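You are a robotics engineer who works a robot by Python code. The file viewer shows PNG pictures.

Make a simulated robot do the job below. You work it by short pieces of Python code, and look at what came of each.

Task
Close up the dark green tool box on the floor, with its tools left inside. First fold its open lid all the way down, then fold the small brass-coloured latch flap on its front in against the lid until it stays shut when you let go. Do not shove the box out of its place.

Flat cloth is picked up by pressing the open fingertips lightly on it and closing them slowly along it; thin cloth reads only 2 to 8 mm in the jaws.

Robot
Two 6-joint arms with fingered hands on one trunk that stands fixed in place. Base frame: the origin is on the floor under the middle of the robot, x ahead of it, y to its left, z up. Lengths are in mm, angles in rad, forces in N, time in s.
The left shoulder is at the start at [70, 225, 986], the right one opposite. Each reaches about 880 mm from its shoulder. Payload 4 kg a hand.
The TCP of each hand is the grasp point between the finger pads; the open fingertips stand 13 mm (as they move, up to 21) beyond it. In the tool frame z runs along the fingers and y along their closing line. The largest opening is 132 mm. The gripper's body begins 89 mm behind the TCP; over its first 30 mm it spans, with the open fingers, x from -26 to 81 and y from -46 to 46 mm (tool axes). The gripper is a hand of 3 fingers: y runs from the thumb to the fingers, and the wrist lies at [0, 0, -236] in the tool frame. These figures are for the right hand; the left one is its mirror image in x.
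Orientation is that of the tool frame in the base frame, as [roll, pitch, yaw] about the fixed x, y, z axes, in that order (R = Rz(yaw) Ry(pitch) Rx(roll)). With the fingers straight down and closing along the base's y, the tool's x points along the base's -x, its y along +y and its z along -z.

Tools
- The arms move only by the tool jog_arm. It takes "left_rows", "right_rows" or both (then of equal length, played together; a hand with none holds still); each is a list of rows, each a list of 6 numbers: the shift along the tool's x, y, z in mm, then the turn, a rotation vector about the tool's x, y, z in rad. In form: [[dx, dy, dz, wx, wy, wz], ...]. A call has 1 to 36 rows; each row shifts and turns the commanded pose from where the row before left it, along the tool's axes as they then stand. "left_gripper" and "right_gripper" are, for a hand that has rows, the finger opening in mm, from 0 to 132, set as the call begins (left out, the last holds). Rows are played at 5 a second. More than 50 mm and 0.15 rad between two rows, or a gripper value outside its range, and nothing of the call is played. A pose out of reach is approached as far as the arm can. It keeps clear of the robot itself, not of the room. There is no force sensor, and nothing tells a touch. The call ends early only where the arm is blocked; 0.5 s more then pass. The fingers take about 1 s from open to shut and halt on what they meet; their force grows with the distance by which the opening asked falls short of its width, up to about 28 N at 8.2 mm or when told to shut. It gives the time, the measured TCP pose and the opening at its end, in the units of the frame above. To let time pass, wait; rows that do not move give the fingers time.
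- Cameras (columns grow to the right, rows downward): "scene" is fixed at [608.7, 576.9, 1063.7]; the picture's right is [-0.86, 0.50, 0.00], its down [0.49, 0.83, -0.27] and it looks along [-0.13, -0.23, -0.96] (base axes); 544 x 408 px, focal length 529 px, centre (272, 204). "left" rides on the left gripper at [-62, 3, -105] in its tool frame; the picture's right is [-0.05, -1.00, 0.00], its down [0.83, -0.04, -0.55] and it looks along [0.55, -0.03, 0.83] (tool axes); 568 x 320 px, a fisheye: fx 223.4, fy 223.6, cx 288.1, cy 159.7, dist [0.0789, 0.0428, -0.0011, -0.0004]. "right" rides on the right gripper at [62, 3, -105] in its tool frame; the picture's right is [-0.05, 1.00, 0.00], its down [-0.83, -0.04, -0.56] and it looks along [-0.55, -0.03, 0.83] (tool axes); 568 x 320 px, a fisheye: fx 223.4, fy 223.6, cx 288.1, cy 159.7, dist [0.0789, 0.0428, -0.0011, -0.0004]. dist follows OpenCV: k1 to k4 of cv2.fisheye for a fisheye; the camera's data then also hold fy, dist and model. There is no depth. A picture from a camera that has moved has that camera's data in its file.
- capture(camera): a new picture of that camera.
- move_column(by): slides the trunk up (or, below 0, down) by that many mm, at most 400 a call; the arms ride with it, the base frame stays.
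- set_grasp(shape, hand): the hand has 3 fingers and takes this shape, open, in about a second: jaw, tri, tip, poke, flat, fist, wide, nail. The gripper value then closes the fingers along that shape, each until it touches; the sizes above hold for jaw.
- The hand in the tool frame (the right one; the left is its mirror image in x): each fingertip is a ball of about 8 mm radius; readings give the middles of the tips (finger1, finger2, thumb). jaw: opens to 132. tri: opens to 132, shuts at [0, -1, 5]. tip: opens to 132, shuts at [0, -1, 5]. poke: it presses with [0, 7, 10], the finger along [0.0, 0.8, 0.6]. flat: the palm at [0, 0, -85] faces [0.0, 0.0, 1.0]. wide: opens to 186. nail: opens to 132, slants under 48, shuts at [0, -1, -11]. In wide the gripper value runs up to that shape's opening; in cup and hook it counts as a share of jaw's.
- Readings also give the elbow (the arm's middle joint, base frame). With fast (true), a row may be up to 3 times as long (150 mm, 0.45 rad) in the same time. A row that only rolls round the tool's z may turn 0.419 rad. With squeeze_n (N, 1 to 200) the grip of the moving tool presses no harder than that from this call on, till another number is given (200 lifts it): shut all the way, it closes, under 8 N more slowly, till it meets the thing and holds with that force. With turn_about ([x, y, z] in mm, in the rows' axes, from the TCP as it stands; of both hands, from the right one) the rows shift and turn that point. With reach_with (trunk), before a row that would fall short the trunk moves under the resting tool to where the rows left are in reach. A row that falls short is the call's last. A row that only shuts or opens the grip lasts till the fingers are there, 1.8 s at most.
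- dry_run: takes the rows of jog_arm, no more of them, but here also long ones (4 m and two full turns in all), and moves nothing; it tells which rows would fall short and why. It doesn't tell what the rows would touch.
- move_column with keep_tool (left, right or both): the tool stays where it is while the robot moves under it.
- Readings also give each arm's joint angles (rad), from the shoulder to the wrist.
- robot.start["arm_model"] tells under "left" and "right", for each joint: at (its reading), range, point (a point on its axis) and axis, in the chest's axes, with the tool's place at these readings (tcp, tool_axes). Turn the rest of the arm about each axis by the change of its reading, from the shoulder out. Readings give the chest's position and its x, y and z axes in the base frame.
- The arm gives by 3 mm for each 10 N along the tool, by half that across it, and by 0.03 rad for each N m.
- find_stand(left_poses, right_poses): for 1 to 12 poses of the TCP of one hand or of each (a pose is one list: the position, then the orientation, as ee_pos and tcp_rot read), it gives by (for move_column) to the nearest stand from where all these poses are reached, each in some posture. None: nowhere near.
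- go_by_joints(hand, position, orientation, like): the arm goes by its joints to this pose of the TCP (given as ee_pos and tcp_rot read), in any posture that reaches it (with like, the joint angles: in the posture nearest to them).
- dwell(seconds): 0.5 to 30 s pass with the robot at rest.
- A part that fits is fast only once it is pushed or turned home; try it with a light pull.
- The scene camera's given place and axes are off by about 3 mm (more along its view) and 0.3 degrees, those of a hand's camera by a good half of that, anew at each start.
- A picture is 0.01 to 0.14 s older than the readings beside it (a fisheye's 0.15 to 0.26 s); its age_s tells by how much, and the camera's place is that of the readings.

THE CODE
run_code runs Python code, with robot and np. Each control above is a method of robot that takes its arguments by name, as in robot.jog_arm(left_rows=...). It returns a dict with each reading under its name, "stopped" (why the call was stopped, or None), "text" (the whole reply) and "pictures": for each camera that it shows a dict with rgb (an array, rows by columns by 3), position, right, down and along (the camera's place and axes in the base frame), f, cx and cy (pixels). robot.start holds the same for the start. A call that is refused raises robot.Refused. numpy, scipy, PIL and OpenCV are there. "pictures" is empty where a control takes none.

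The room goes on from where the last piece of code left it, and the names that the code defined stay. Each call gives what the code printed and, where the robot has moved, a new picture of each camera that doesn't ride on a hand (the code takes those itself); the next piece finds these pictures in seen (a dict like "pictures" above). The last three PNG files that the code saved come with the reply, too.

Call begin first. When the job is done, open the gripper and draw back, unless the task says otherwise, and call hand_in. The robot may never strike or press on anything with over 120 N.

Request:
begin()

```text
The code runs in /workdir/runs/start0.
t: 0.0
left_ee_pos: [299.6, 336.2, 437.5]
left_tcp_rot: [-3.139, 0.001, -3.141]
left_finger_gap: 131.7
left_shape: jaw
left_fingertips: [[-12.2, 74.5, 4.2], [12.0, 73.5, 5.2], [-0.1, -74.4, 4.0]]
left_joint angles: [1.686, 0.555, 0.0, 2.021, 0.131, 0.372, 0.897]
left_elbow: [346.9, 395.8, 986.5]
right_ee_pos: [556.9, 6.9, 431.5]
right_tcp_rot: [-3.136, -0.002, 3.14]
right_finger_gap: 131.4
right_shape: jaw
right_fingertips: [[12.0, 74.6, 5.7], [-11.8, 73.8, 5.0], [0.1, -75.5, 3.2]]
right_joint angles: [1.435, -0.428, 0.0, 0.817, -0.117, -0.62, -1.049]
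right_elbow: [354.2, -93.2, 915.3]
trunk travel left (down, up): [-519.0, 321.0]
chest position: [19.8, -0.1, 986.3]
chest axes: [[0.9998, 0.0, -0.0191], [0.0, 1.0, 0.0], [0.0191, 0.0, 0.9998]]
at 0 s; pictures: scene
```

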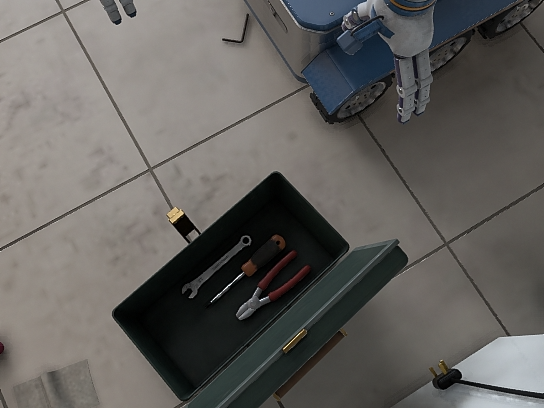

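```python
from PIL import Image
import cv2, json
s=robot.start
print(s.keys())
print(s['arm_model'])
p=s['pictures']['scene']
print({k:v for k,v in p.items() if k!='rgb'})
Image.fromarray(p['rgb']).resize((1632,1224),Image.LANCZOS).save('scene.png')
for c in ['left','right']:
    r=robot.capture(camera=c)
    q=r['pictures'][c]
    print({k:v for k,v in q.items() if k!='rgb'})
    Image.fromarray(q['rgb']).resize((1136,640),Image.LANCZOS).save(c+'.png')
```

```text
dict_keys(['stopped', 'text', 't', 'left_ee_pos', 'left_tcp_rot', 'left_finger_gap', 'left_shape', 'left_fingertips', 'left_joint angles', 'left_elbow', 'right_ee_pos', 'right_tcp_rot', 'right_finger_gap', 'right_shape', 'right_fingertips', 'right_joint angles', 'right_elbow', 'trunk travel left (down, up)', 'chest position', 'chest axes', 'pictures', 'arm_model'])
{'left': {'at': [1.68564, 0.55449, 0.0, 2.02179, 0.1316, 0.37176, 0.8964], 'range': [[-1.15192, 2.96706], [-0.40143, 2.56563], [0.0, 0.0], [0.03491, 2.51327], [-2.86234, 2.86234], [-2.00713, 2.00713], [-3.00197, 3.00197]], 'point': [[51.1, 155.0, 1.4], [51.1, 225.0, 1.4], [132.6, 275.9, 12.4], [326.9, 394.8, 8.3], [326.3, 385.7, -97.2], [273.0, 336.2, -300.4], [275.1, 336.0, -355.4]], 'axis': [[0.0, -1.0, 0.0], [-0.1336, 0.0, 0.991], [0.0, 0.0, 0.0], [-0.5218, 0.8502, -0.0703], [0.2471, 0.2295, 0.9414], [0.6244, -0.7806, 0.0264], [-0.0389, 0.0027, 0.9992]], 'slides': [False, False, False, False, False, False, False], 'tcp': [282.1, 335.5, -536.6], 'tool_axes': [[-0.9992, -0.0008, -0.0389], [-0.0007, 1.0, -0.0027], [0.0389, -0.0027, -0.9992]]}, 'right': {'at': [1.43484, -0.42795, 0.0, 0.81612, -0.11659, -0.61977, -1.04929], 'range': [[-1.15192, 2.96706], [-0.40143, 2.56563], [0.0, 0.0], [0.03491, 2.51327], [-2.86234, 2.86234], [-2.00713, 2.00713], [-3.00197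, 3.00197]], 'point': [[51.1, -155.0, 1.4], [51.1, -225.0, 1.4], [138.6, -184.9, -8.9], [339.1, -91.2, -62.6], [415.5, -53.2, -125.4], [530.8, 8.1, -297.2], [532.8, 7.9, -352.2]], 'axis': [[0.0, -1.0, 0.0], [-0.1165, 0.0, -0.9932], [0.0, 0.0, 0.0], [-0.4121, 0.9098, 0.0484], [0.5342, 0.2843, -0.7961], [0.4952, -0.8685, 0.0221], [0.0369, -0.0044, -0.9993]], 'slides': [False, False, False, False, False, False, False], 'tcp': [539.5, 7.1, -533.4], 'tool_axes': [[-0.9993, 0.0029, -0.0369], [0.003, 1.0, -0.0043], [0.0369, -0.0044, -0.9993]]}}
{'position': array([ 608.7,  576.9, 1063.7]), 'right': array([-0.8639,  0.5037,  0.    ]), 'down': array([ 0.4853,  0.8323, -0.2678]), 'along': array([-0.1349, -0.2313, -0.9635]), 'f': 529.2, 'cx': 272.0, 'cy': 204.0, 'age_s': 0.105}
{'position': array([361.8, 338.7, 542.7]), 'right': array([ 0.0527, -0.9986,  0.0025]), 'down': array([-0.8316, -0.0425,  0.5538]), 'along': array([-0.5529, -0.0313, -0.8327]), 'f': 223.4, 'cx': 288.1, 'cy': 159.7, 'fy': 223.6, 'dist': array([ 0.0789,  0.0428, -0.0011, -0.0004]), 'model': 'fisheye', 'age_s': 0.185}
{'position': array([495.6,  11.6, 535.9]), 'right': array([ 0.0543,  0.9985, -0.0062]), 'down': array([ 0.831 , -0.0417,  0.5546]), 'along': array([ 0.5535, -0.0354, -0.8321]), 'f': 223.4, 'cx': 288.1, 'cy': 159.7, 'fy': 223.6, 'dist': array([ 0.0789,  0.0428, -0.0011, -0.0004]), 'model': 'fisheye', 'age_s': 0.229}
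at 0 s; pictures: scene.png, left.png, right.png
```

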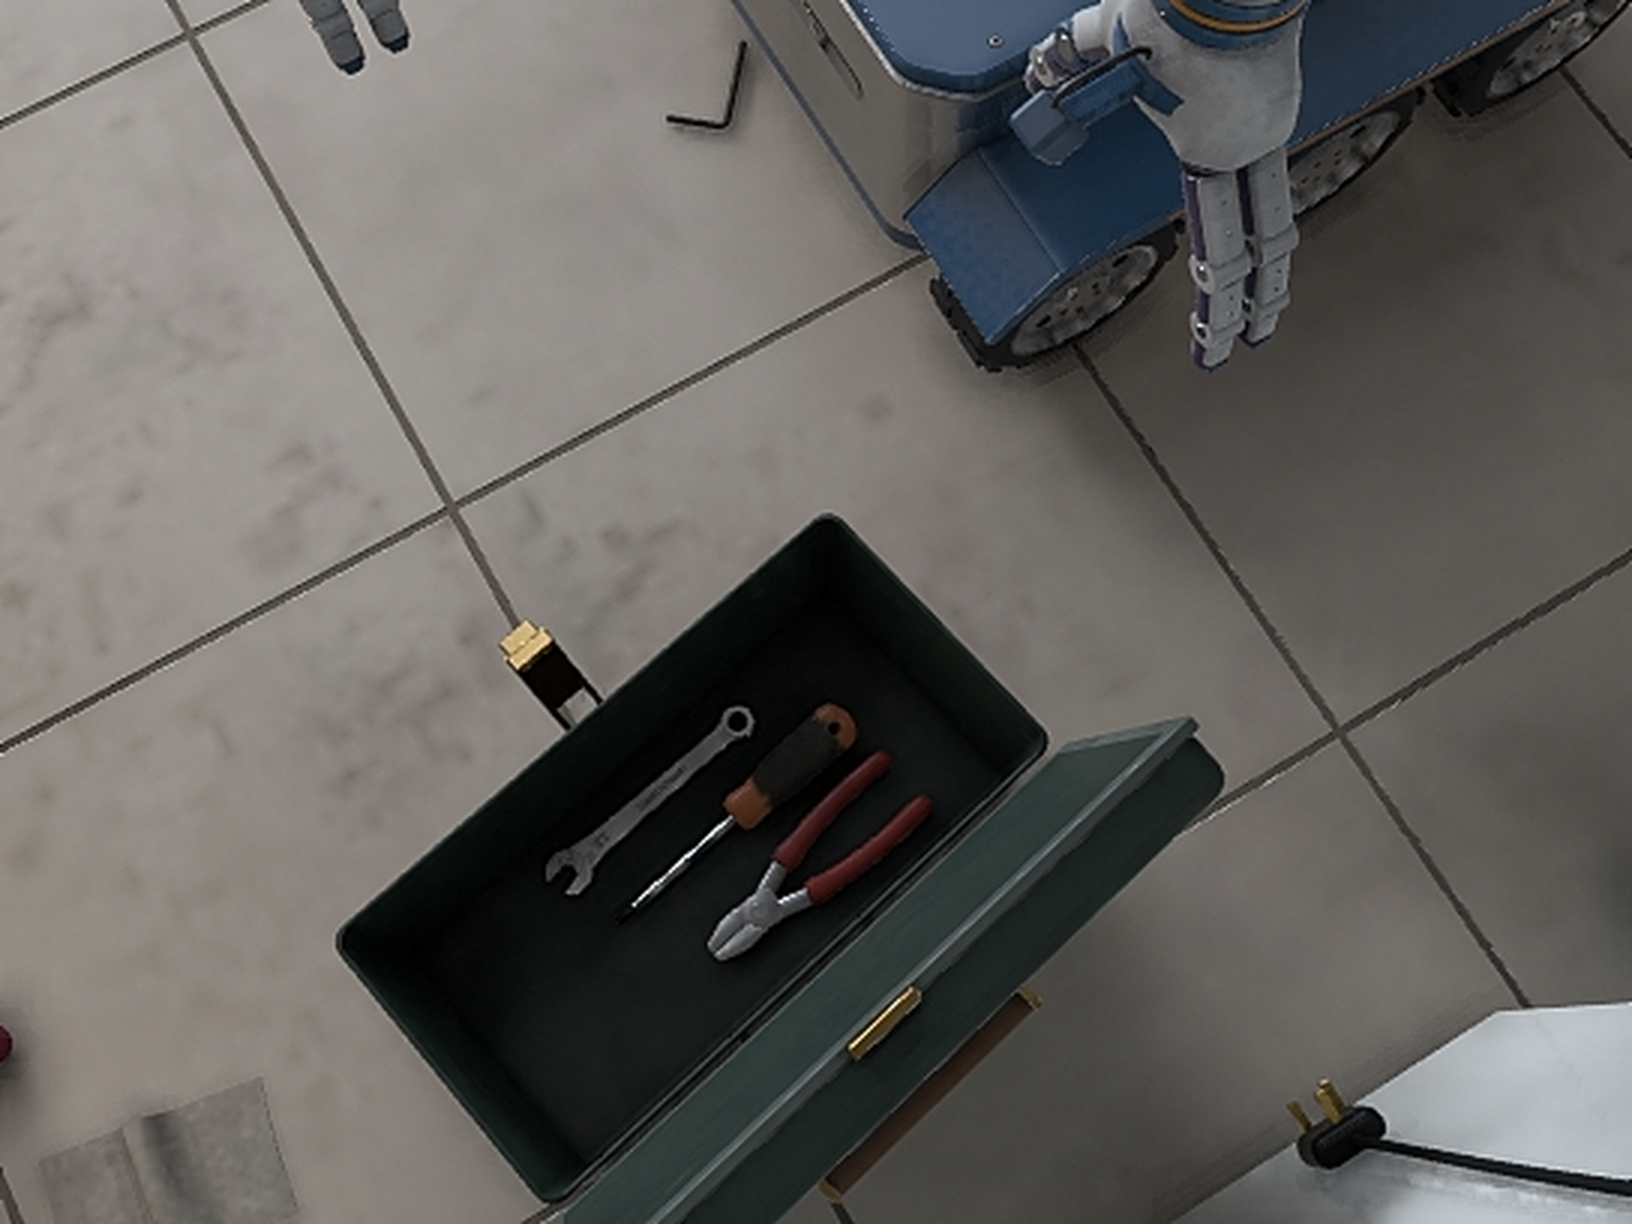

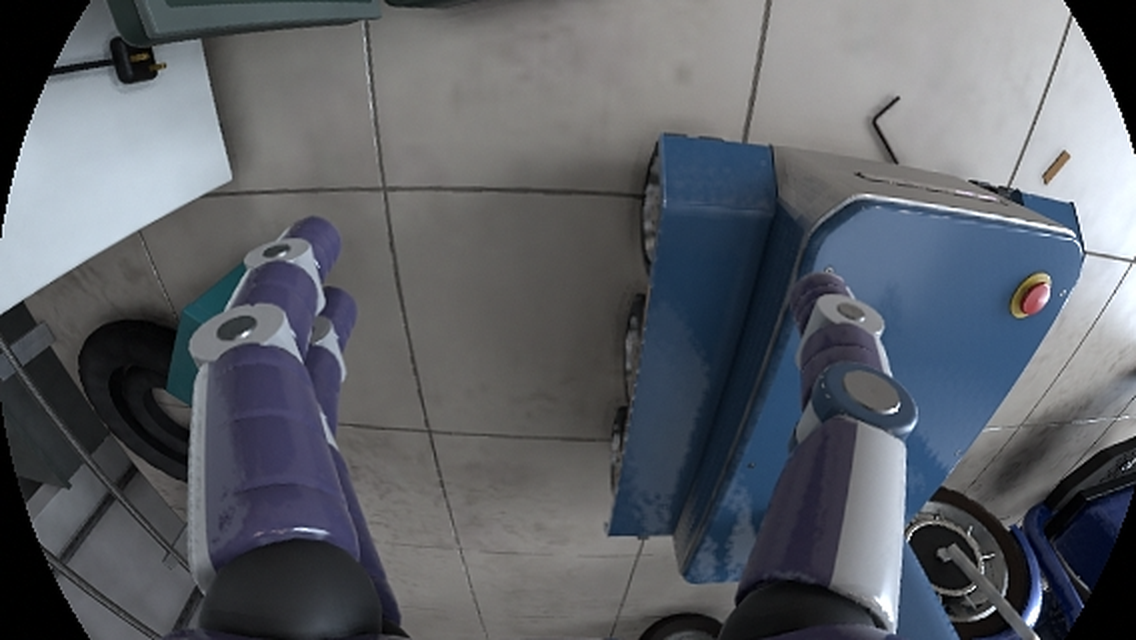

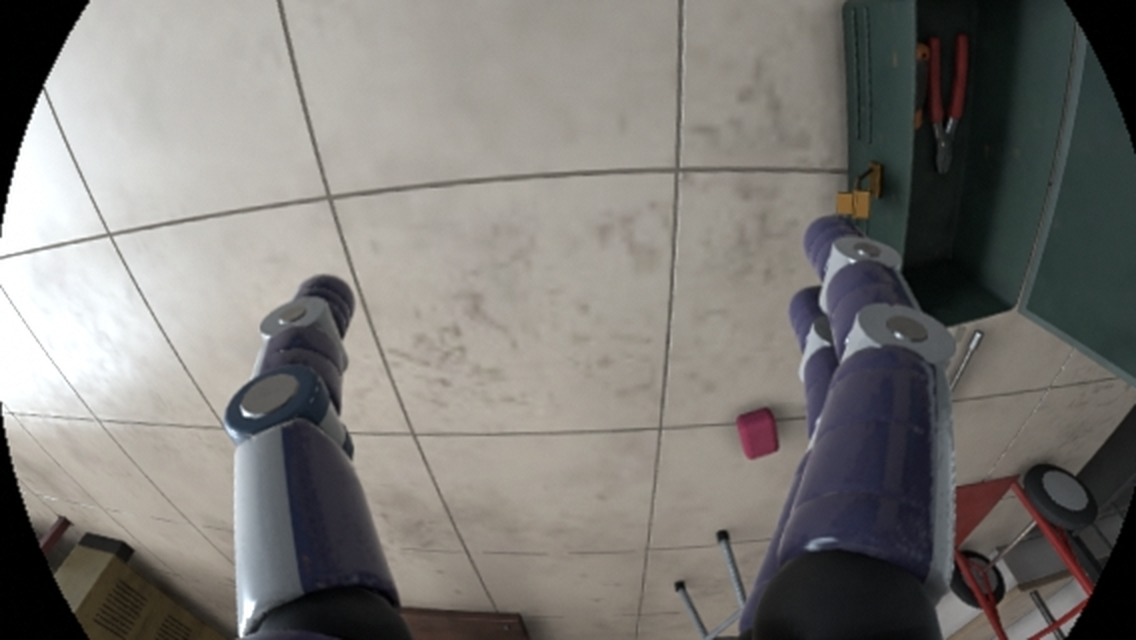

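```python
from scipy.spatial.transform import Rotation as Rot
np.set_printoptions(precision=1,suppress=True)
def ray(p,u,v):
    if p.get('model')=='fisheye':
        K=np.array([[p['f'],0,p['cx']],[0,p['fy'],p['cy']],[0,0,1.]])
        x=(u-p['cx'])/p['f']; y=(v-p['cy'])/p['fy']
        td=np.hypot(x,y); k=p['dist']; th=td
        for i in range(30):
            f=th*(1+k[0]*th**2+k[1]*th**4+k[2]*th**6+k[3]*th**8)-td
            df=1+3*k[0]*th**2+5*k[1]*th**4+7*k[2]*th**6+9*k[3]*th**8
            th-=f/df
        s=np.sin(th)/max(td,1e-9)
        d=p['right']*x*s+p['down']*y*s+p['along']*np.cos(th)
    else:
        d=p['right']*(u-p['cx'])/p['f']+p['down']*(v-p['cy'])/p['f']+p['along']
    return np.array(p['position']),d/np.linalg.norm(d)
def proj(p,X):
    d=np.array(X,float)-p['position']
    x,y,z=d@p['right'],d@p['down'],d@p['along']
    if p.get('model')=='fisheye':
        r=np.hypot(x,y); th=np.arctan2(r,z); k=p['dist']
        td=th*(1+k[0]*th**2+k[1]*th**4+k[2]*th**6+k[3]*th**8)
        return np.array([p['cx']+p['f']*td*x/max(r,1e-9),p['cy']+p['fy']*td*y/max(r,1e-9)])
    return np.array([p['cx']+p['f']*x/z,p['cy']+p['f']*y/z])
def onz(p,u,v,z):
    o,d=ray(p,u,v); return o+d*(z-o[2])/d[2]
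def tri(rs):
    A=np.zeros((3,3));b=np.zeros(3)
    for o,d in rs:
        M=np.eye(3)-np.outer(d,d);A+=M;b+=M@o
    X=np.linalg.solve(A,b)
    return X,[float(np.linalg.norm(np.cross(X-o,d))) for o,d in rs]
def up(u,v,k): return ((u+.5)/k-.5,(v+.5)/k-.5)
S0=robot.start['pictures']['scene']
L0=robot.capture(camera='left')['pictures']['left']
R0=robot.capture(camera='right')['pictures']['right']
print('latch',tri([ray(S0,*up(525,640,3)),ray(R0,*up(850,205,2))]))
print('back far',tri([ray(S0,*up(550,1200,3)),ray(R0,*up(1015,308,2))]))
print('plier tip',tri([ray(S0,*up(715,955,3)),ray(R0,*up(943,172,2))]))
print('floor cross',tri([ray(S0,*up(451,507,3)),ray(R0,*up(678,170,2))]))
print('floor cross2',tri([ray(S0,*up(1338,733,3)),ray(L0,*up(385,188,2))]))
print('lid corner',tri([ray(S0,*up(1195,720,3)),ray(L0,*up(137,45,2))]))
for z in (100,130,160):
    print(z,[onz(S0,*up(u,v,3),z) for u,v in [(828,513),(335,940),(1050,745),(550,1205)]])
Image.fromarray(R0['rgb'][0:200,380:568]).resize((188*6,1200),Image.LANCZOS).save('right.png')
```

```text
latch (array([639. , 279. , 132.1]), [0.7441851619421106, 0.7441851619419709])
back far (array([770.3, 570.7, 142.8]), [3.0031532886499988, 3.003153288649876])
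plier tip (array([631.6, 491.1,  16.5]), [3.0019473802397636, 3.001947380239792])
floor cross (array([642.4, 123.6,  -2.3]), [2.3503704133705066, 2.3503704133704977])
floor cross2 (array([195.6, 573.8,   3.8]), [1.6927255536915062, 1.6927255536914727])
lid corner (array([380.9, 538.3, 352.6]), [4.8291875801625315, 4.82918758016245])
100 [array([434.2, 291.6, 100. ]), array([823.8, 375.6, 100. ]), array([392.3, 490.7, 100. ]), array([782.1, 571.8, 100. ])]
130 [array([439.6, 300.5, 130. ]), array([817.1, 381.9, 130. ]), array([399.1, 493.4, 130. ]), array([776.7, 571.9, 130. ])]
160 [array([445. , 309.4, 160. ]), array([810.4, 388.1, 160. ]), array([405.8, 496.1, 160. ]), array([771.3, 572.1, 160. ])]
at 0 s; pictures: right.png
```

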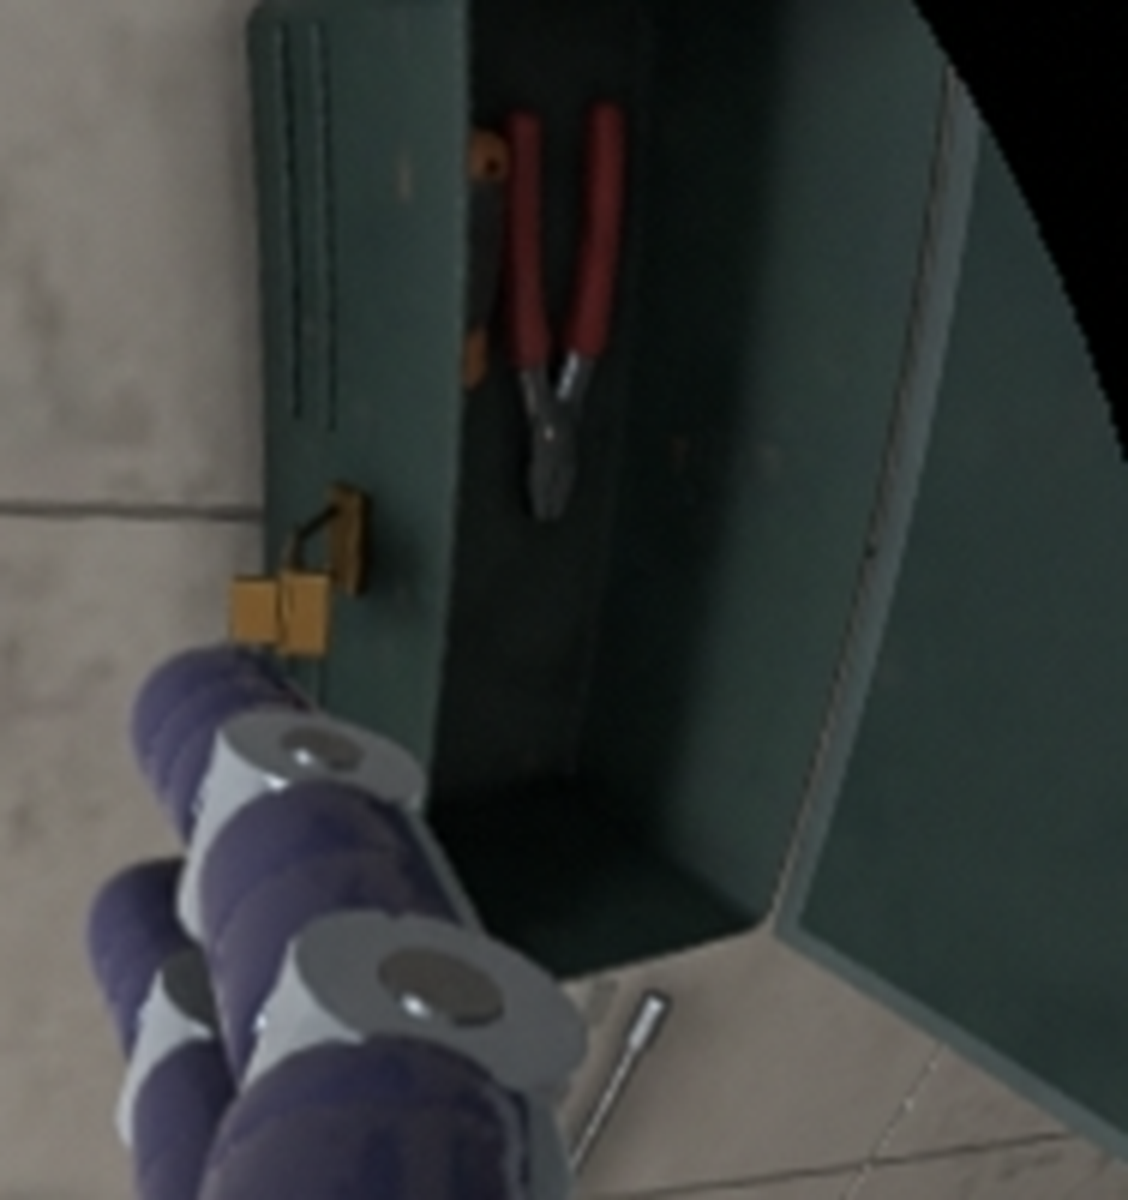

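```python
print('plug',tri([ray(S0,*up(1340,1135,3)),ray(L0,*up(135,60,2))]))
print('white corner',tri([ray(S0,*up(1495,1012,3)),ray(L0,*up(203,40,2))]))
print('white corner',tri([ray(S0,*up(1495,1012,3)),ray(L0,*up(232,180,2))]))
print('lid corner a',tri([ray(S0,*up(1195,720,3)),ray(L0,*up(135,45,2))]))
print('lid corner b',tri([ray(S0,*up(1222,775,3)),ray(L0,*up(110,15,2))]))
print('lid hinge corner',tri([ray(S0,*up(1065,742,3)),ray(L0,*up(380,17,2))]))
state={}
def upd(r):
    for k,v in r.items():
        if k not in('pictures','text'): state[k]=v
    return r
upd(robot.start)
def Rm(rpy): return Rot.from_euler('xyz',rpy).as_matrix()
def rpy(R): return Rot.from_matrix(R).as_euler('xyz')
def pose(h): return np.array(state[h+'_ee_pos'],float),Rm(state[h+'_tcp_rot'])
cmd={h:pose(h) for h in('left','right')}
def mkrows(p,R,wps,step=25,astep=0.1):
    rows=[]
    for p1,R1 in wps:
        p1=np.array(p1,float)
        rv=Rot.from_matrix(R.T@R1).as_rotvec()
        n=max(1,int(np.ceil(max(np.linalg.norm(p1-p)/step,np.linalg.norm(rv)/astep))))
        dp=(p1-p)/n; dR=Rot.from_rotvec(rv/n).as_matrix()
        for i in range(n):
            rows.append([float(x) for x in list(R.T@dp)+list(rv/n)])
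            p=p+dp;R=R@dR
    return rows
def show(r):
    print('t',r.get('t'),'stopped',r.get('stopped'))
    for h in('left','right'):
        print(h,state[h+'_ee_pos'],state[h+'_tcp_rot'],'gap',state[h+'_finger_gap'],'q',state[h+'_joint angles'],'elbow',state[h+'_elbow'])
def move(h,wps,step=25,astep=0.1,grip=None,frm='meas',quiet=False,**kw):
    p,R=pose(h) if frm=='meas' else cmd[h]
    rows=mkrows(p,R,wps,step,astep)
    for i in range(0,len(rows),36):
        a={h+'_rows':rows[i:i+36]}
        if grip is not None: a[h+'_gripper']=grip
        r=upd(robot.jog_arm(**a,**kw))
        if r['stopped']:
            print('STOP',r['text']);cmd[h]=pose(h);return r
    cmd[h]=(np.array(wps[-1][0],float),wps[-1][1])
    if not quiet: show(r)
    return r
def dry(h,wps,step=100,astep=0.3):
    p,R=pose(h)
    rows=mkrows(p,R,wps,step,astep)
    r=robot.dry_run(**{h+'_rows':rows})
    print(r['text']);return r
def frame(z,y):
    z=np.array(z,float);z/=np.linalg.norm(z);y=np.array(y,float);y-=z*(y@z);y/=np.linalg.norm(y)
    return np.column_stack([np.cross(y,z),y,z])
def snap(c,name=None,k=2):
    q=robot.capture(camera=c)['pictures'][c]
    h,w=q['rgb'].shape[:2]
    Image.fromarray(q['rgb']).resize((w*k,h*k),Image.LANCZOS).save((name or c)+'.png')
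    return q
Rz=lambda a:Rot.from_euler('z',a).as_matrix()
Rdown=frame([0,0,-1],[0,1,0])
dry('right',[([640,150,400],Rz(1.57)@Rdown)])
dry('left',[([400,336,480],Rdown),([450,400,520],Rz(-1.57)@Rdown)])
```

```text
plug (array([381.3, 758. , 154.4]), [2.667568474285092, 2.6675684742851122])
white corner (array([337. , 707.5, 174.2]), [62.975630199036104, 62.97563019903608])
white corner (array([227.3, 768.3,  45.8]), [4.086816663543275, 4.0868166635433285])
lid corner a (array([381.1, 538.4, 353.6]), [4.945646902283888, 4.945646902283966])
lid corner b (array([390.4, 562.9, 346.5]), [3.084372162014744, 3.0843721620146995])
lid hinge corner (array([391. , 499.3, 145.3]), [3.26337473061811, 3.2633747306183185])
right hand would fall short: row 1, 2, 3, 4, 5, 6 (row 1: joint 2 at its end (1 is at the shoulder); short by 5.0 mm and 0.035 rad; no clear posture reaches the last pose from here; with reach_with the robot looks for a place from which the rows are in reach)
right fingertips at the last pose, as now bent (base frame): [[566.0, 138.0, 396.0], [566.0, 162.0, 396.0], [715.0, 150.0, 398.0]]
every row is in reach
left fingertips at the last pose, as now bent (base frame): [[523.0, 387.0, 517.0], [523.0, 411.0, 517.0], [374.0, 399.0, 518.0]]
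at 0 s; pictures: scene
```

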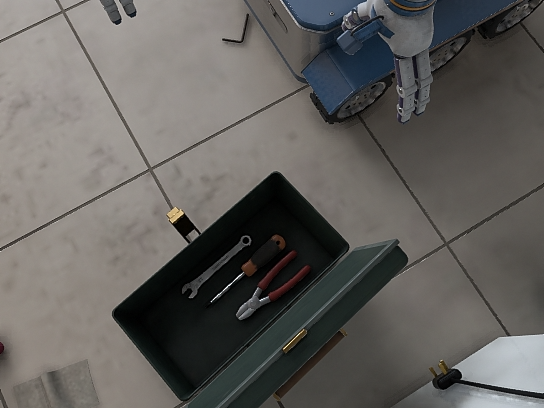

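```python
move('left',[([350,360,500],Rz(-0.8)@Rdown),([400,400,520],Rz(-1.57)@Rdown)],step=40,astep=0.14)
L1=snap('left','l1')
move('left',[([400,450,520],Rz(-2.2)@Rdown),([400,480,520],Rz(-2.93)@Rdown)],step=40,astep=0.14)
L2=snap('left','l2')
```

```text
t 3.5 stopped None
left [399.1, 398.3, 522.0] [-3.132, 0.013, 1.576] gap 131.7 q [2.053, 0.777, 0.0, 1.89, 1.684, 0.318, -2.403] elbow [287.0, 448.4, 1067.2]
right [556.9, 7.0, 431.6] [-3.135, -0.004, 3.137] gap 131.4 q [1.431, -0.428, 0.0, 0.806, -0.12, -0.628, -1.047] elbow [356.9, -90.0, 913.9]
t 4.5 stopped None
left [399.0, 433.7, 520.5] [3.138, -0.016, 1.127] gap 131.7 q [2.07, 0.885, 0.0, 1.843, 1.649, 0.368, -2.93] elbow [265.9, 472.4, 1055.7]
right [556.8, 7.0, 431.6] [-3.135, -0.004, 3.137] gap 131.4 q [1.431, -0.428, 0.0, 0.806, -0.12, -0.628, -1.047] elbow [356.9, -90.0, 913.9]
at 5 s; pictures: scene, l1.png, l2.png
```

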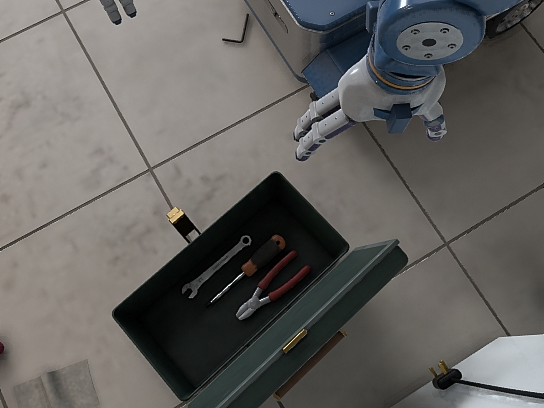

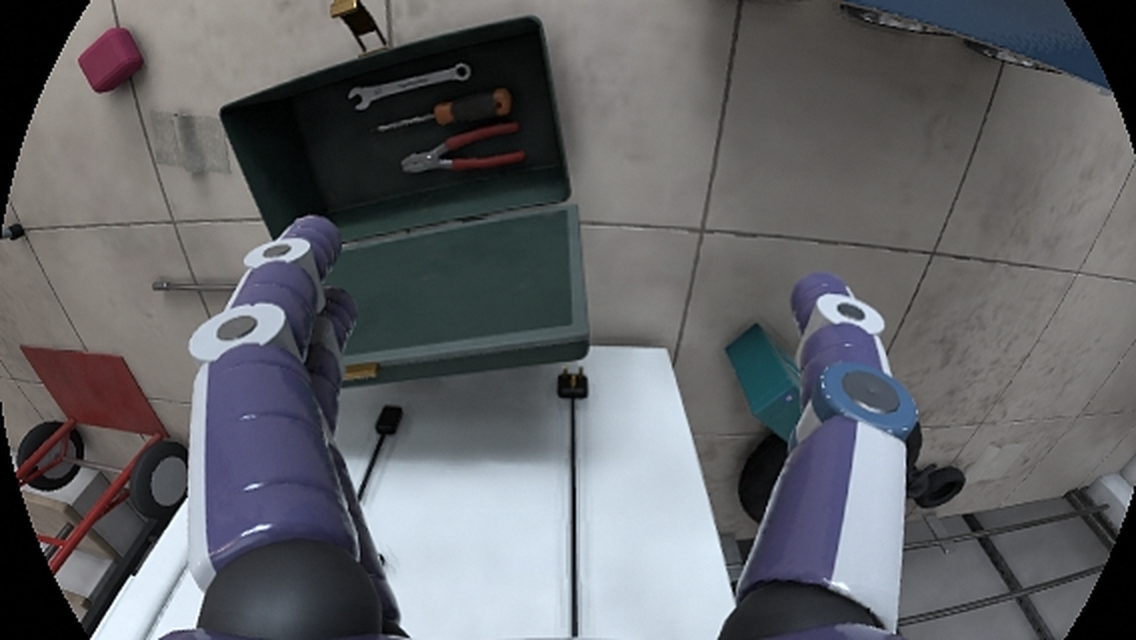

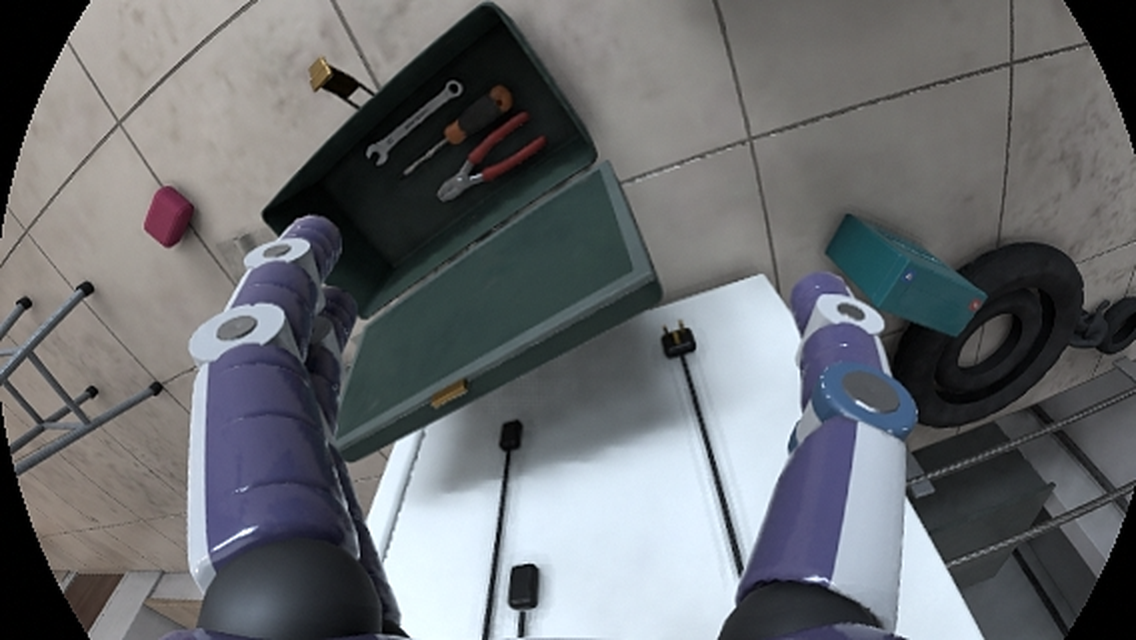

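```python
def T(name,*obs):
    X,e=tri([ray(p,*up(u,v,k)) for p,u,v,k in obs]);print(name,X,np.array(e));return X
FN=T('front near',(S0,828,513,3),(L1,540,16,2),(L2,490,1,2))
FF=T('front far',(S0,335,940,3),(L1,220,108,2),(L2,262,215,2))
BN=T('back near',(S0,1050,745,3),(L1,571,198,2),(L2,598,156,2))
BF=T('back far',(S0,550,1205,3),(L2,362,318,2),(R0,1015,308,2))
T('lid hinge near',(S0,1065,742,3),(L1,577,205,2),(L2,608,161,2),(L0,380,17,2))
T('lid top near inner',(S0,1195,718,3),(L1,588,338,2),(L2,655,277,2))
T('lid top near outer',(S0,1225,778,3),(L1,589,357,2),(L2,663,300,2))
T('keeper',(S0,885,1022,3),(L1,360,372,2),(L2,450,393,2))
T('latch tip',(S0,525,640,3),(L1,345,7,2),(L2,320,74,2),(R0,850,205,2))
T('plug',(S0,1340,1135,3),(L1,572,385,2),(L2,678,342,2))
T('plug2',(L1,390,420,2),(L2,511,434,2))
T('white corner',(S0,1495,1012,3),(L1,668,348,2),(L2,763,274,2))
AM=robot.start['arm_model']
def fk(h,q,allp=False):
    m=AM[h];Rr=np.eye(3);t=np.zeros(3);pts=[]
    for i in range(7):
        a=np.array(m['axis'][i]);p=np.array(m['point'][i])
        pts.append(Rr@p+t)
        if np.linalg.norm(a)<.1: continue
        Ri=Rot.from_rotvec(a/np.linalg.norm(a)*(q[i]-m['at'][i])).as_matrix()
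        t=t+Rr@(p-Ri@p);Rr=Rr@Ri
    P=Rr@np.array(m['tcp'])+t;Rt=Rr@np.array(m['tool_axes']).T
    return (P,Rt,pts) if allp else (P,Rt)
def fkb(h,q,cz=None):
    P,Rt,pts=fk(h,q,True);C=np.array(state['chest axes']).T;c=np.array(state['chest position'],float)
    if cz is not None:c[2]=cz
    return C@P+c,C@Rt,[C@p+c for p in pts]
P,Rt,pts=fkb('left',state['left_joint angles']);print(P,rpy(Rt).round(3).tolist(),pts,state['chest position'],state['chest axes'])
```

```text
front near [440.  303.2 135.4] [1.2 1.4 1.9]
front far [815.5 381.8 138.9] [1.9 1.4 3.2]
back near [400.4 493.8 136.9] [0.2 2.6 2.4]
back far [772.4 568.6 145.1] [3.8 6.6 6. ]
lid hinge near [391.9 499.4 146.4] [2.8 1.8 3.1 3.9]
lid top near inner [383.7 536.  349.4] [0.4 1.9 1.8]
lid top near outer [382.6 565.6 335.2] [0.9 4.  3.3]
keeper [576.4 579.3 351.3] [0.8 3.5 3.8]
latch tip [640.6 282.4 132.1] [3.6 6.6 1.7 3.2]
plug [386.1 755.6 156.5] [1.8 4.  4.8]
plug2 [583.1 686.8 306. ] [1.9 1.9]
white corner [230.8 767.2  47. ] [1.2 7.7 6.8]
[389.5 434.3 528.4] [3.121, -0.023, 1.127] [array([ 70.1, 155.6, 985.8]), array([ 70.1, 225.6, 985.8]), array([ 123.9,  300.4, 1015.1]), array([ 263.8,  475.2, 1057.2]), array([315.4, 476.4, 964.8]), array([382.7, 431.5, 764.7]), array([384.3, 432.1, 709.7])] [19.0, 0.6, 985.4] [[0.9998, 0.0, -0.0189], [0.0, 1.0, -0.0002], [0.0189, 0.0002, 0.9998]]
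at 5 s; pictures: none, as the robot has not moved
```

```python
from scipy.optimize import least_squares
U=(FF-FN+BF-BN);U[2]=0;U/=np.linalg.norm(U);Z=np.array([0,0,1.]);B=np.cross(Z,U)
O=(FN+FF)/2;O[2]=0
print(U.tolist(),O)
def box(X): d=np.array(X)-O;return np.array([d@U,d@B,d[2]])
def W(u,b,z): return O+U*u+B*b+Z*z
for X in(FN,FF,BN,BF,[391.9,499.4,146.4],[383.7,536,349.4],[382.6,565.6,335.2],[576.4,579.3,351.3],[640.6,282.4,132.1]):print(box(X))
def ik(h,P,R,cz,q0=None,n=12):
    rg=np.array(AM[h]['range']);idx=[0,1,3,4,5,6];lo=rg[idx,0];hi=rg[idx,1]
    def full(x): q=np.zeros(7);q[idx]=x;return q
    def f(x):
        p,r,_=fkb(h,full(x),cz);return np.r_[(p-P)/300,Rot.from_matrix(R.T@r).as_rotvec()]
    sols=[];rng=np.random.default_rng(0)
    st=[np.clip(np.array(q0)[idx],lo+1e-3,hi-1e-3)] if q0 is not None else [lo+(hi-lo)*rng.random(6) for i in range(n)]
    for x in st:
        s=least_squares(f,x,bounds=(lo,hi),max_nfev=60)
        if q0 is not None: return full(s.x),np.linalg.norm(s.fun)
        if np.linalg.norm(s.fun)<3e-3 and not any(np.abs(full(s.x)-y).max()<.05 for y in sols):sols.append(full(s.x))
    return sols
HB,HZ=197.,140.
def lidpt(u,th,r,s):
    t=np.radians(th);return W(u,HB-r*np.cos(t)+s*np.sin(t),HZ+r*np.sin(t)+s*np.cos(t))
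def handR(el):
    t=np.radians(el);return frame(B*np.cos(t)-Z*np.sin(t),B*np.sin(t)+Z*np.cos(t))
np.set_printoptions(precision=2,suppress=True)
for cz in(850,750,650):
    print(cz)
    for th,el in((100,92),(60,65),(30,48),(8,35)):
        P=lidpt(-90,th,185,16)
        for q in ik('left',P,handR(el),cz,n=8):print(' ',th,P.round(),q,fkb('left',q,cz)[2][3].round())
print(onz(S0,*up(900,240,3),80),onz(S0,*up(930,285,3),80))
```

```text
[0.9795966049244331, 0.20097385805254425, 0.0] [627.8 342.5   0. ]
[-191.8   -0.8  135.4]
[191.8   0.8 138.9]
[-192.4  193.9  136.9]
[187.1 192.4 145.1]
[-199.6  201.1  146.4]
[-200.2  238.6  349.4]
[-195.4  267.8  335.2]
[ -2.8 242.3 351.3]
[  0.5 -61.5 132.1]
850
  100 [490. 564. 319.] [ 1.4   0.64  0.    0.74  0.2  -0.72  0.98] [319. 419. 778.]
  60 [516. 440. 308.] [ 1.5   0.24  0.    1.07 -0.83 -0.58  2.28] [381. 301. 798.]
  60 [516. 440. 308.] [ 1.5   0.24  0.    1.07  2.31  0.58 -0.87] [381. 301. 798.]
750
  100 [490. 564. 319.] [ 1.84  0.78  0.    1.1  -0.24 -0.7   1.21] [300. 452. 782.]
  60 [516. 440. 308.] [ 1.82  0.29  0.    1.38 -0.97 -0.63  2.35] [377. 317. 798.]
  60 [516. 440. 308.] [ 1.82  0.29  0.    1.38  2.18  0.63 -0.8 ] [377. 317. 798.]
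  30 [531. 368. 246.] [ 1.47 -0.02  0.    0.99 -0.94 -0.94  2.55] [388. 218. 689.]
  30 [531. 368. 246.] [ 1.47 -0.02  0.    0.99  2.2   0.94 -0.59] [388. 218. 689.]
650
  100 [490. 564. 319.] [ 2.2   0.89  0.    1.26 -0.61 -0.86  1.43] [252. 476. 746.]
  100 [490. 564. 319.] [ 2.2   0.89  0.    1.26  2.53  0.86 -1.71] [252. 476. 746.]
  60 [516. 440. 308.] [ 2.1   0.33  0.    1.56 -0.99 -0.75  2.3 ] [348. 332. 779.]
  60 [516. 440. 308.] [ 2.1   0.34  0.    1.56  2.16  0.75 -0.84] [348. 332. 779.]
  30 [531. 368. 246.] [ 1.79 -0.03  0.    1.32 -0.94 -0.93  2.56] [391. 217. 691.]
  30 [531. 368. 246.] [ 1.79 -0.03  0.    1.32  2.2   0.93 -0.59] [391. 216. 691.]
  8 [536. 340. 182.] [ 1.4  -0.13  0.    0.83 -0.98 -1.24  2.58] [380. 182. 567.]
  8 [536. 340. 182.] [ 1.4  -0.13  0.    0.83  2.16  1.24 -0.56] [380. 182. 567.]
[287.47 139.42  80.  ] [287.38 178.94  80.  ]
at 5 s; pictures: none, as the robot has not moved
```

```python
def move(h,wps,step=25,astep=0.1,grip=None,frm='meas',quiet=False,**kw):
    p,R=pose(h) if frm=='meas' else cmd[h]
    rows=mkrows(p,R,wps,step,astep)
    for i in range(0,len(rows),36):
        a={h+'_rows':rows[i:i+36]}
        if grip is not None: a[h+'_gripper']=grip
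        r=upd(robot.jog_arm(**a,**kw))
        if r['stopped'] or 'short' in r['text']:
            print('STOP',r['text']);cmd[h]=pose(h);return False
    cmd[h]=(np.array(wps[-1][0],float),wps[-1][1])
    if not quiet:
        p,R=pose(h);print(h,'t',r['t'],'pos',p,'box',box(p),'err',p-cmd[h][0],'ang %.3f'%np.linalg.norm(Rot.from_matrix(R.T@cmd[h][1]).as_rotvec()),'gap',state[h+'_finger_gap'],'q',state[h+'_joint angles'],'elbow',state[h+'_elbow'])
    return True
move('right',[([560,-220,500],Rdown)],step=45)
move('left',[([450,430,500],Rz(-1.0)@Rdown),([480,450,470],handR(90))],step=40,astep=0.14)
for cz in(900,800,700,640):
    print(cz,ik('left',np.array([480,450,470.]),handR(90),cz,state['left_joint angles']),ik('right',np.array([560,-220,500.]),Rdown,cz,state['right_joint angles']))
q=np.array([2.2,.89,0,1.26,2.53,.86,-1.71])
for th,el,r_ in((100,85,300),(100,90,260),(100,92,185),(80,78,185),(60,65,185),(30,48,185),(8,35,185),(4,35,240)):
    q,e=ik('left',lidpt(-90,th,r_,16),handR(el),640,q);print(th,q,round(e,3))
L3=snap('left','l3')
```

```text
right t 6.8 pos [ 553.9 -220.9  499.1] box [-185.62 -537.07  499.1 ] err [-6.1 -0.9 -0.9] ang 0.008 gap 131.4 q [1.796, -0.009, 0.0, 1.407, 0.014, -0.367, -1.58] elbow [391.6, -220.4, 1029.7]
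STOP t: 10.4
left_ee_pos: [475.2, 447.4, 473.3]
left_tcp_rot: [3.133, 0.001, -3.074]
left_finger_gap: 131.7
left_shape: jaw
left_fingertips: [[-12.2, 74.5, 4.2], [12.0, 73.5, 5.2], [-0.1, -74.4, 4.0]]
left_joint angles: [1.777, 0.592, 0.0, 1.433, 2.765, 0.307, -1.728]
left_elbow: [340.5, 403.8, 1011.5]
left hand out of reach, approached as far as the arm can: row 17 (row 17: joint 4 at its end (1 is at the shoulder); short by 7.0 mm and 0.14 rad)
right_ee_pos: [554.1, -221.3, 498.6]
right_tcp_rot: [3.138, 0.003, -3.137]
right_finger_gap: 131.4
right_shape: jaw
right_fingertips: [[12.0, 74.6, 5.7], [-11.8, 73.8, 5.0], [0.1, -75.5, 3.2]]
right_joint angles: [1.794, -0.007, 0.0, 1.405, 0.014, -0.368, -1.58]
right_elbow: [391.8, -225.1, 1028.0]
left joints allow a turn about the tool's z of: [1.222, -4.712]
trunk travel left (down, up): [-519.0, 321.0]
chest position: [19.3, 0.4, 985.4]
chest axes: [[0.9998, 0.0, -0.0193], [0.0, 1.0, 0.0], [0.0193, 0.0, 0.9998]]
900 (array([ 1.99,  0.65,  0.  ,  1.52,  2.55,  0.47, -1.44]), np.float64(2.235936696932269e-12)) (array([ 1.97, -0.01,  0.  ,  1.46,  0.01, -0.51, -1.57]), np.float64(1.115314936457309e-09))
800 (array([ 2.32,  0.76,  0.  ,  1.66,  2.31,  0.69, -1.27]), np.float64(1.3720192626706287e-11)) (array([ 2.22, -0.01,  0.  ,  1.58,  0.01, -0.65, -1.57]), np.float64(2.1542697021511747e-09))
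700 (array([ 2.6 ,  0.81,  0.  ,  1.7 ,  2.27,  0.95, -1.25]), np.float64(3.1714668527832905e-12)) (array([ 2.43, -0.01,  0.  ,  1.59,  0.01, -0.84, -1.57]), np.float64(5.853294589711391e-10))
640 (array([ 2.73,  0.79,  0.  ,  1.68,  2.32,  1.08, -1.28]), np.float64(5.957674794836151e-09)) (array([ 2.53, -0.01,  0.  ,  1.55,  0.01, -0.98, -1.57]), np.float64(1.1042778767198095e-13))
100 [ 2.54  0.92  0.    1.33  2.23  1.13 -1.54] 0.0
100 [ 2.45  0.94  0.    1.3   2.35  1.05 -1.62] 0.0
100 [ 2.24  0.9   0.    1.27  2.51  0.88 -1.7 ] 0.0
80 [ 2.26  0.67  0.    1.52  2.21  0.78 -1.2 ] 0.0
60 [ 2.13  0.34  0.    1.57  2.16  0.76 -0.85] 0.0
30 [ 1.82 -0.03  0.    1.34  2.21  0.93 -0.59] 0.0
8 [ 1.44 -0.14  0.    0.88  2.16  1.24 -0.55] 0.0
4 [ 1.31 -0.22  0.    0.62  2.22  1.38 -0.62] 0.0
at 10 s; pictures: scene, l3.png
```

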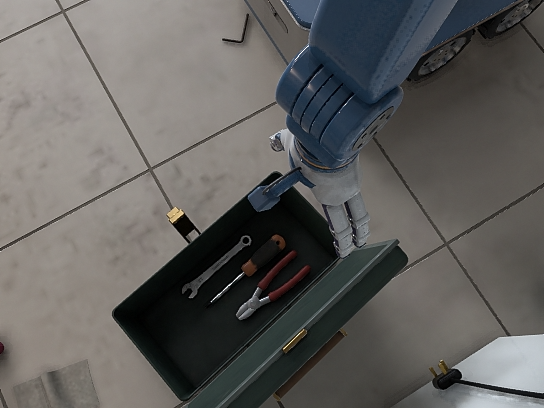

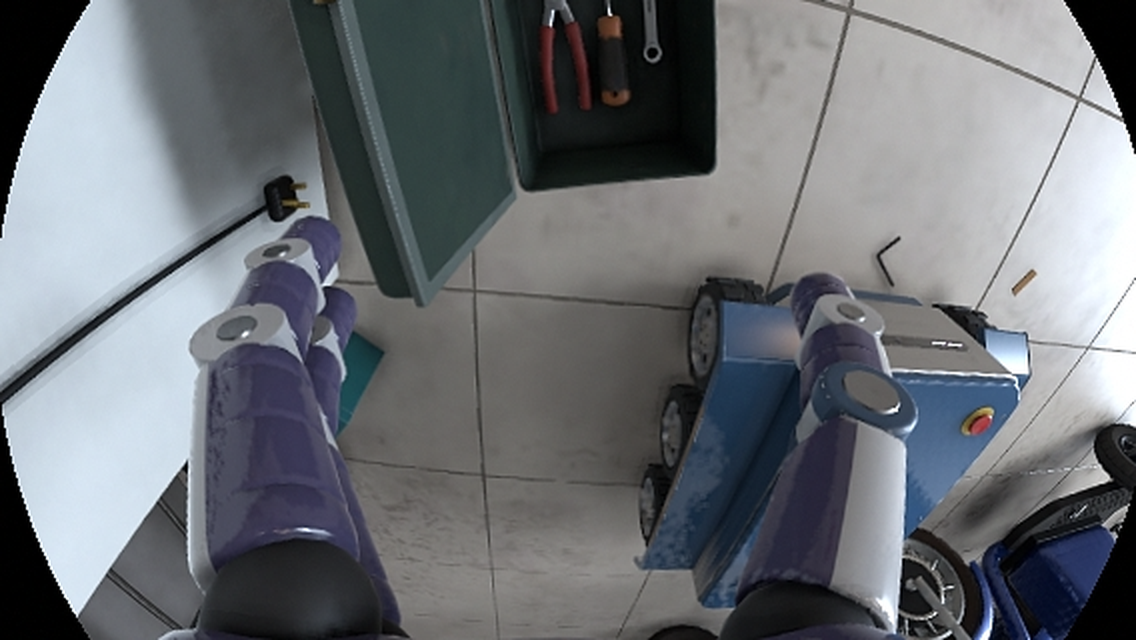

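```python
r=upd(robot.move_column(by=-345,keep_tool='both'));print(r['text'])
```

```text
t: 16.0
left_ee_pos: [474.4, 448.7, 475.5]
left_tcp_rot: [3.128, 0.007, -3.072]
left_finger_gap: 131.7
left_shape: jaw
left_fingertips: [[-12.2, 74.5, 4.2], [12.0, 73.5, 5.2], [-0.1, -74.4, 4.0]]
left_joint angles: [2.826, 0.845, 0.0, 1.756, 2.222, 1.114, -1.342]
left_elbow: [166.5, 466.7, 838.5]
right_ee_pos: [553.9, -221.1, 499.5]
right_tcp_rot: [3.138, 0.005, -3.137]
right_finger_gap: 131.4
right_shape: jaw
right_fingertips: [[12.0, 74.6, 5.7], [-11.8, 73.8, 5.0], [0.1, -75.5, 3.2]]
right_joint angles: [2.601, -0.01, 0.0, 1.641, 0.014, -0.937, -1.578]
right_elbow: [261.4, -222.4, 903.5]
trunk travel left (down, up): [-174.0, 666.0]
chest position: [12.1, -0.4, 643.3]
chest axes: [[0.9998, 0.0, -0.0189], [0.0, 1.0, 0.0], [0.0189, 0.0, 0.9998]]
at 16 s; pictures: scene
```

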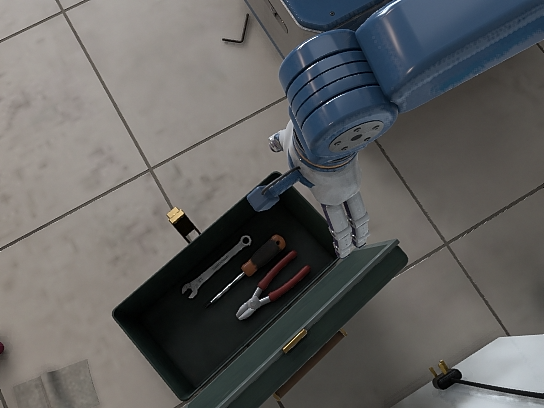

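```python
def framex(z,x):
    z=np.array(z,float);z/=np.linalg.norm(z);x=np.array(x,float);x-=z*(x@z);x/=np.linalg.norm(x)
    return np.column_stack([x,np.cross(z,x),z])
Robs=framex([0.25,0.9,-0.15],[0,0,1])
for P in([540,-40,260],[540,0,300],[560,60,250]):
    print(P,ik('right',np.array(P,float),Robs,643))
dry('right',[([540,-40,260],Robs)])
dry('left',[(lidpt(-90,100,290,16),handR(92))])
```

```text
[540, -40, 260] [array([ 1.53,  0.09,  0.  ,  1.33, -1.43,  1.38,  1.78]), array([ 1.53,  0.09,  0.  ,  1.33,  1.71, -1.38, -1.36])]
[540, 0, 300] [array([ 1.66, -0.  ,  0.  ,  1.47, -1.33,  1.36,  1.76]), array([ 1.66, -0.  ,  0.  ,  1.47,  1.81, -1.36, -1.38])]
[560, 60, 250] [array([ 1.47, -0.13,  0.  ,  1.18, -1.23,  1.29,  1.85]), array([ 1.47, -0.13,  0.  ,  1.18,  1.91, -1.29, -1.3 ])]
every row is in reach
right fingertips at the last pose, as now bent (base frame): [[615.0, -53.0, 271.0], [614.0, -57.0, 247.0], [471.0, -15.0, 259.0]]
every row is in reach
left fingertips at the last pose, as now bent (base frame): [[486.0, 656.0, 415.0], [462.0, 652.0, 415.0], [503.0, 508.0, 421.0]]
at 16 s; pictures: scene
```

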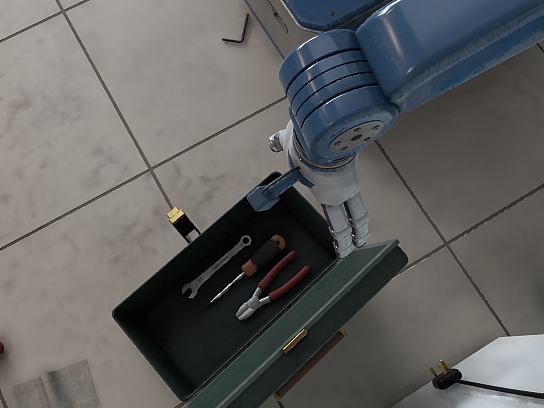

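```python
print(onz(S0,*up(1495,1012,3),47),onz(S0,*up(1170,1222,3),47))
T('plug',(S0,1340,1135,3),(L1,572,385,2),(L2,678,342,2),(L3,281,198,2))
move('right',[([540,-40,260],Robs)],step=40,astep=0.14)
move('left',[(lidpt(-90,100,290,16),handR(92))],grip=75)
L4=snap('left','l4');R1=snap('right','r1')
```

```text
[232.06 767.25  47.  ] [474.42 767.58  47.  ]
plug [384.72 752.21 163.72] [3.32 4.95 5.77 6.7 ]
right t 19.6 pos [540.  -39.5 257.7] box [-162.78 -356.58  257.7 ] err [ 0.   0.5 -2.3] ang 0.006 gap 131.5 q [1.573, 0.096, 0.0, 1.412, 1.728, -1.389, -1.431] elbow [391.6, -255.0, 612.0]
left t 21.3 pos [488.9 582.5 422.3] box [-87.83 263.   422.3 ] err [ 2.15  0.32 -0.52] ang 0.007 gap 70.1 q [2.578, 1.0, 0.0, 1.302, 2.306, 1.152, -1.637] elbow [184.8, 495.0, 773.7]
at 21 s; pictures: scene, l4.png, r1.png
```

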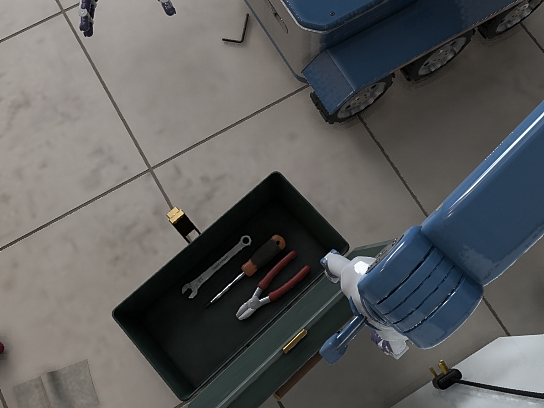

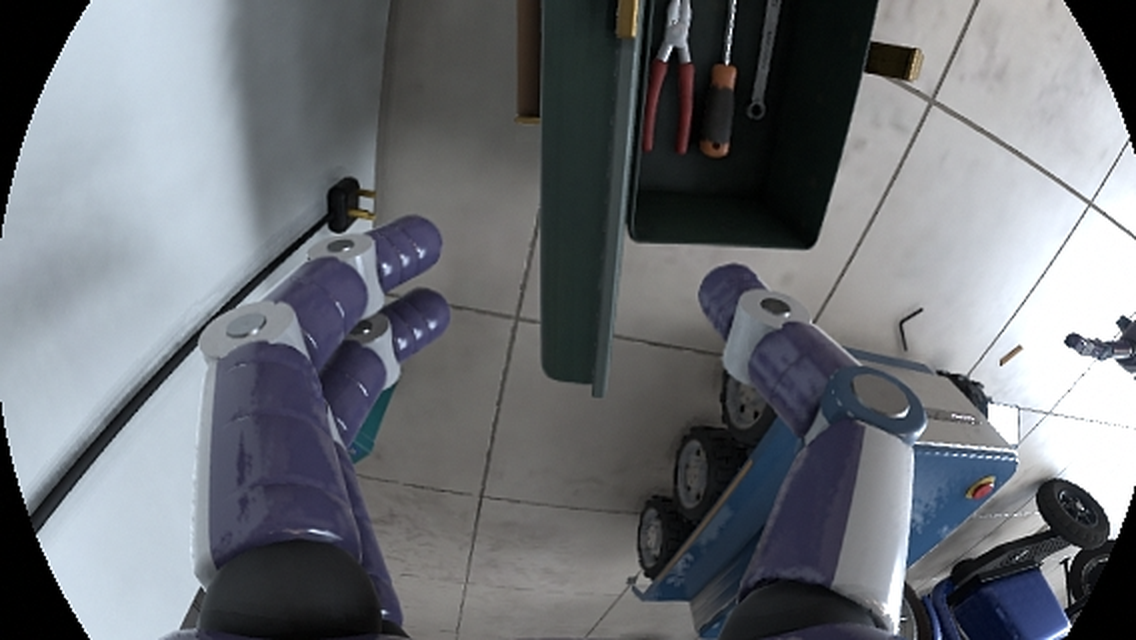

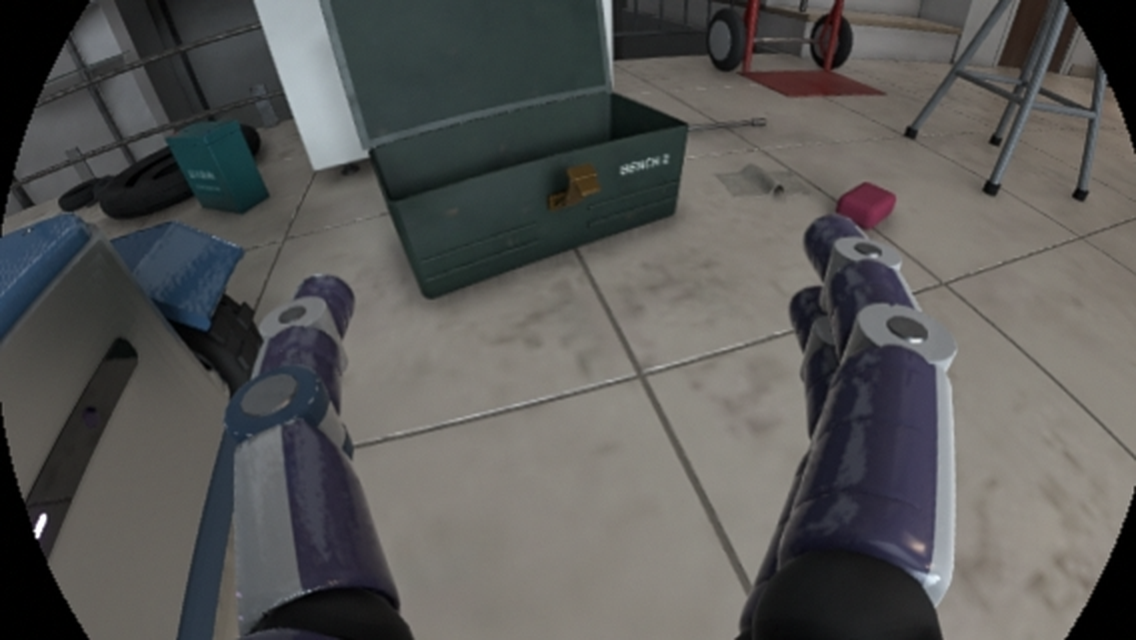

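```python
X=T('lid top near inner',(S0,1195,718,3),(L1,588,338,2),(L2,655,277,2),(L3,424,304,2),(L4,599,396,2));print(box(X))
X=T('lid top near outer',(S0,1225,778,3),(L1,589,357,2),(L2,663,300,2),(L3,381,292,2),(L4,544,372,2));print(box(X))
X=T('handle post',(S0,1040,1003,3),(L4,516,120,2));print(box(X))
X=T('keeper end',(S0,915,992,3),(L4,626,36,2),(L2,466,387,2),(L1,377,369,2));print(box(X))
Robs=framex([0.25,0.9,0.25],[0,0,1])
move('right',[([540,-40,290],Robs)],step=40,astep=0.14)
move('left',[(lidpt(-90,100,230,16),handR(94)),(lidpt(-90,100,182,16),handR(96))],step=15)
L5=snap('left','l5');R2=snap('right','r2')
```

```text
lid top near inner [383.36 537.04 346.09] [1.35 1.27 2.69 2.   1.81]
[-200.35  239.67  346.09]
lid top near outer [382.14 568.02 332.56] [2.49 3.94 3.59 1.98 2.31]
[-195.32  270.27  332.56]
handle post [504.72 611.91 280.14] [1.62 1.62]
[-66.42 288.63 280.14]
keeper end [558.38 576.44 351.52] [0.61 2.5  3.85 2.36]
[-20.98 243.1  351.52]
right t 22.6 pos [539.7 -40.6 290.5] box [-163.29 -357.6   290.5 ] err [-0.3 -0.6  0.5] ang 0.006 gap 131.5 q [1.34, 0.072, 0.0, 1.119, 1.824, -1.81, -1.363] elbow [375.3, -245.7, 541.3]
left t 25.2 pos [488.4 564.4 319.9] box [-91.96 245.37 319.9 ] err [-2.12  0.6   3.44] ang 0.004 gap 75.6 q [2.29, 0.965, 0.0, 1.283, 2.522, 0.904, -1.759] elbow [228.0, 490.8, 740.4]
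at 25 s; pictures: scene, l5.png, r2.png
```

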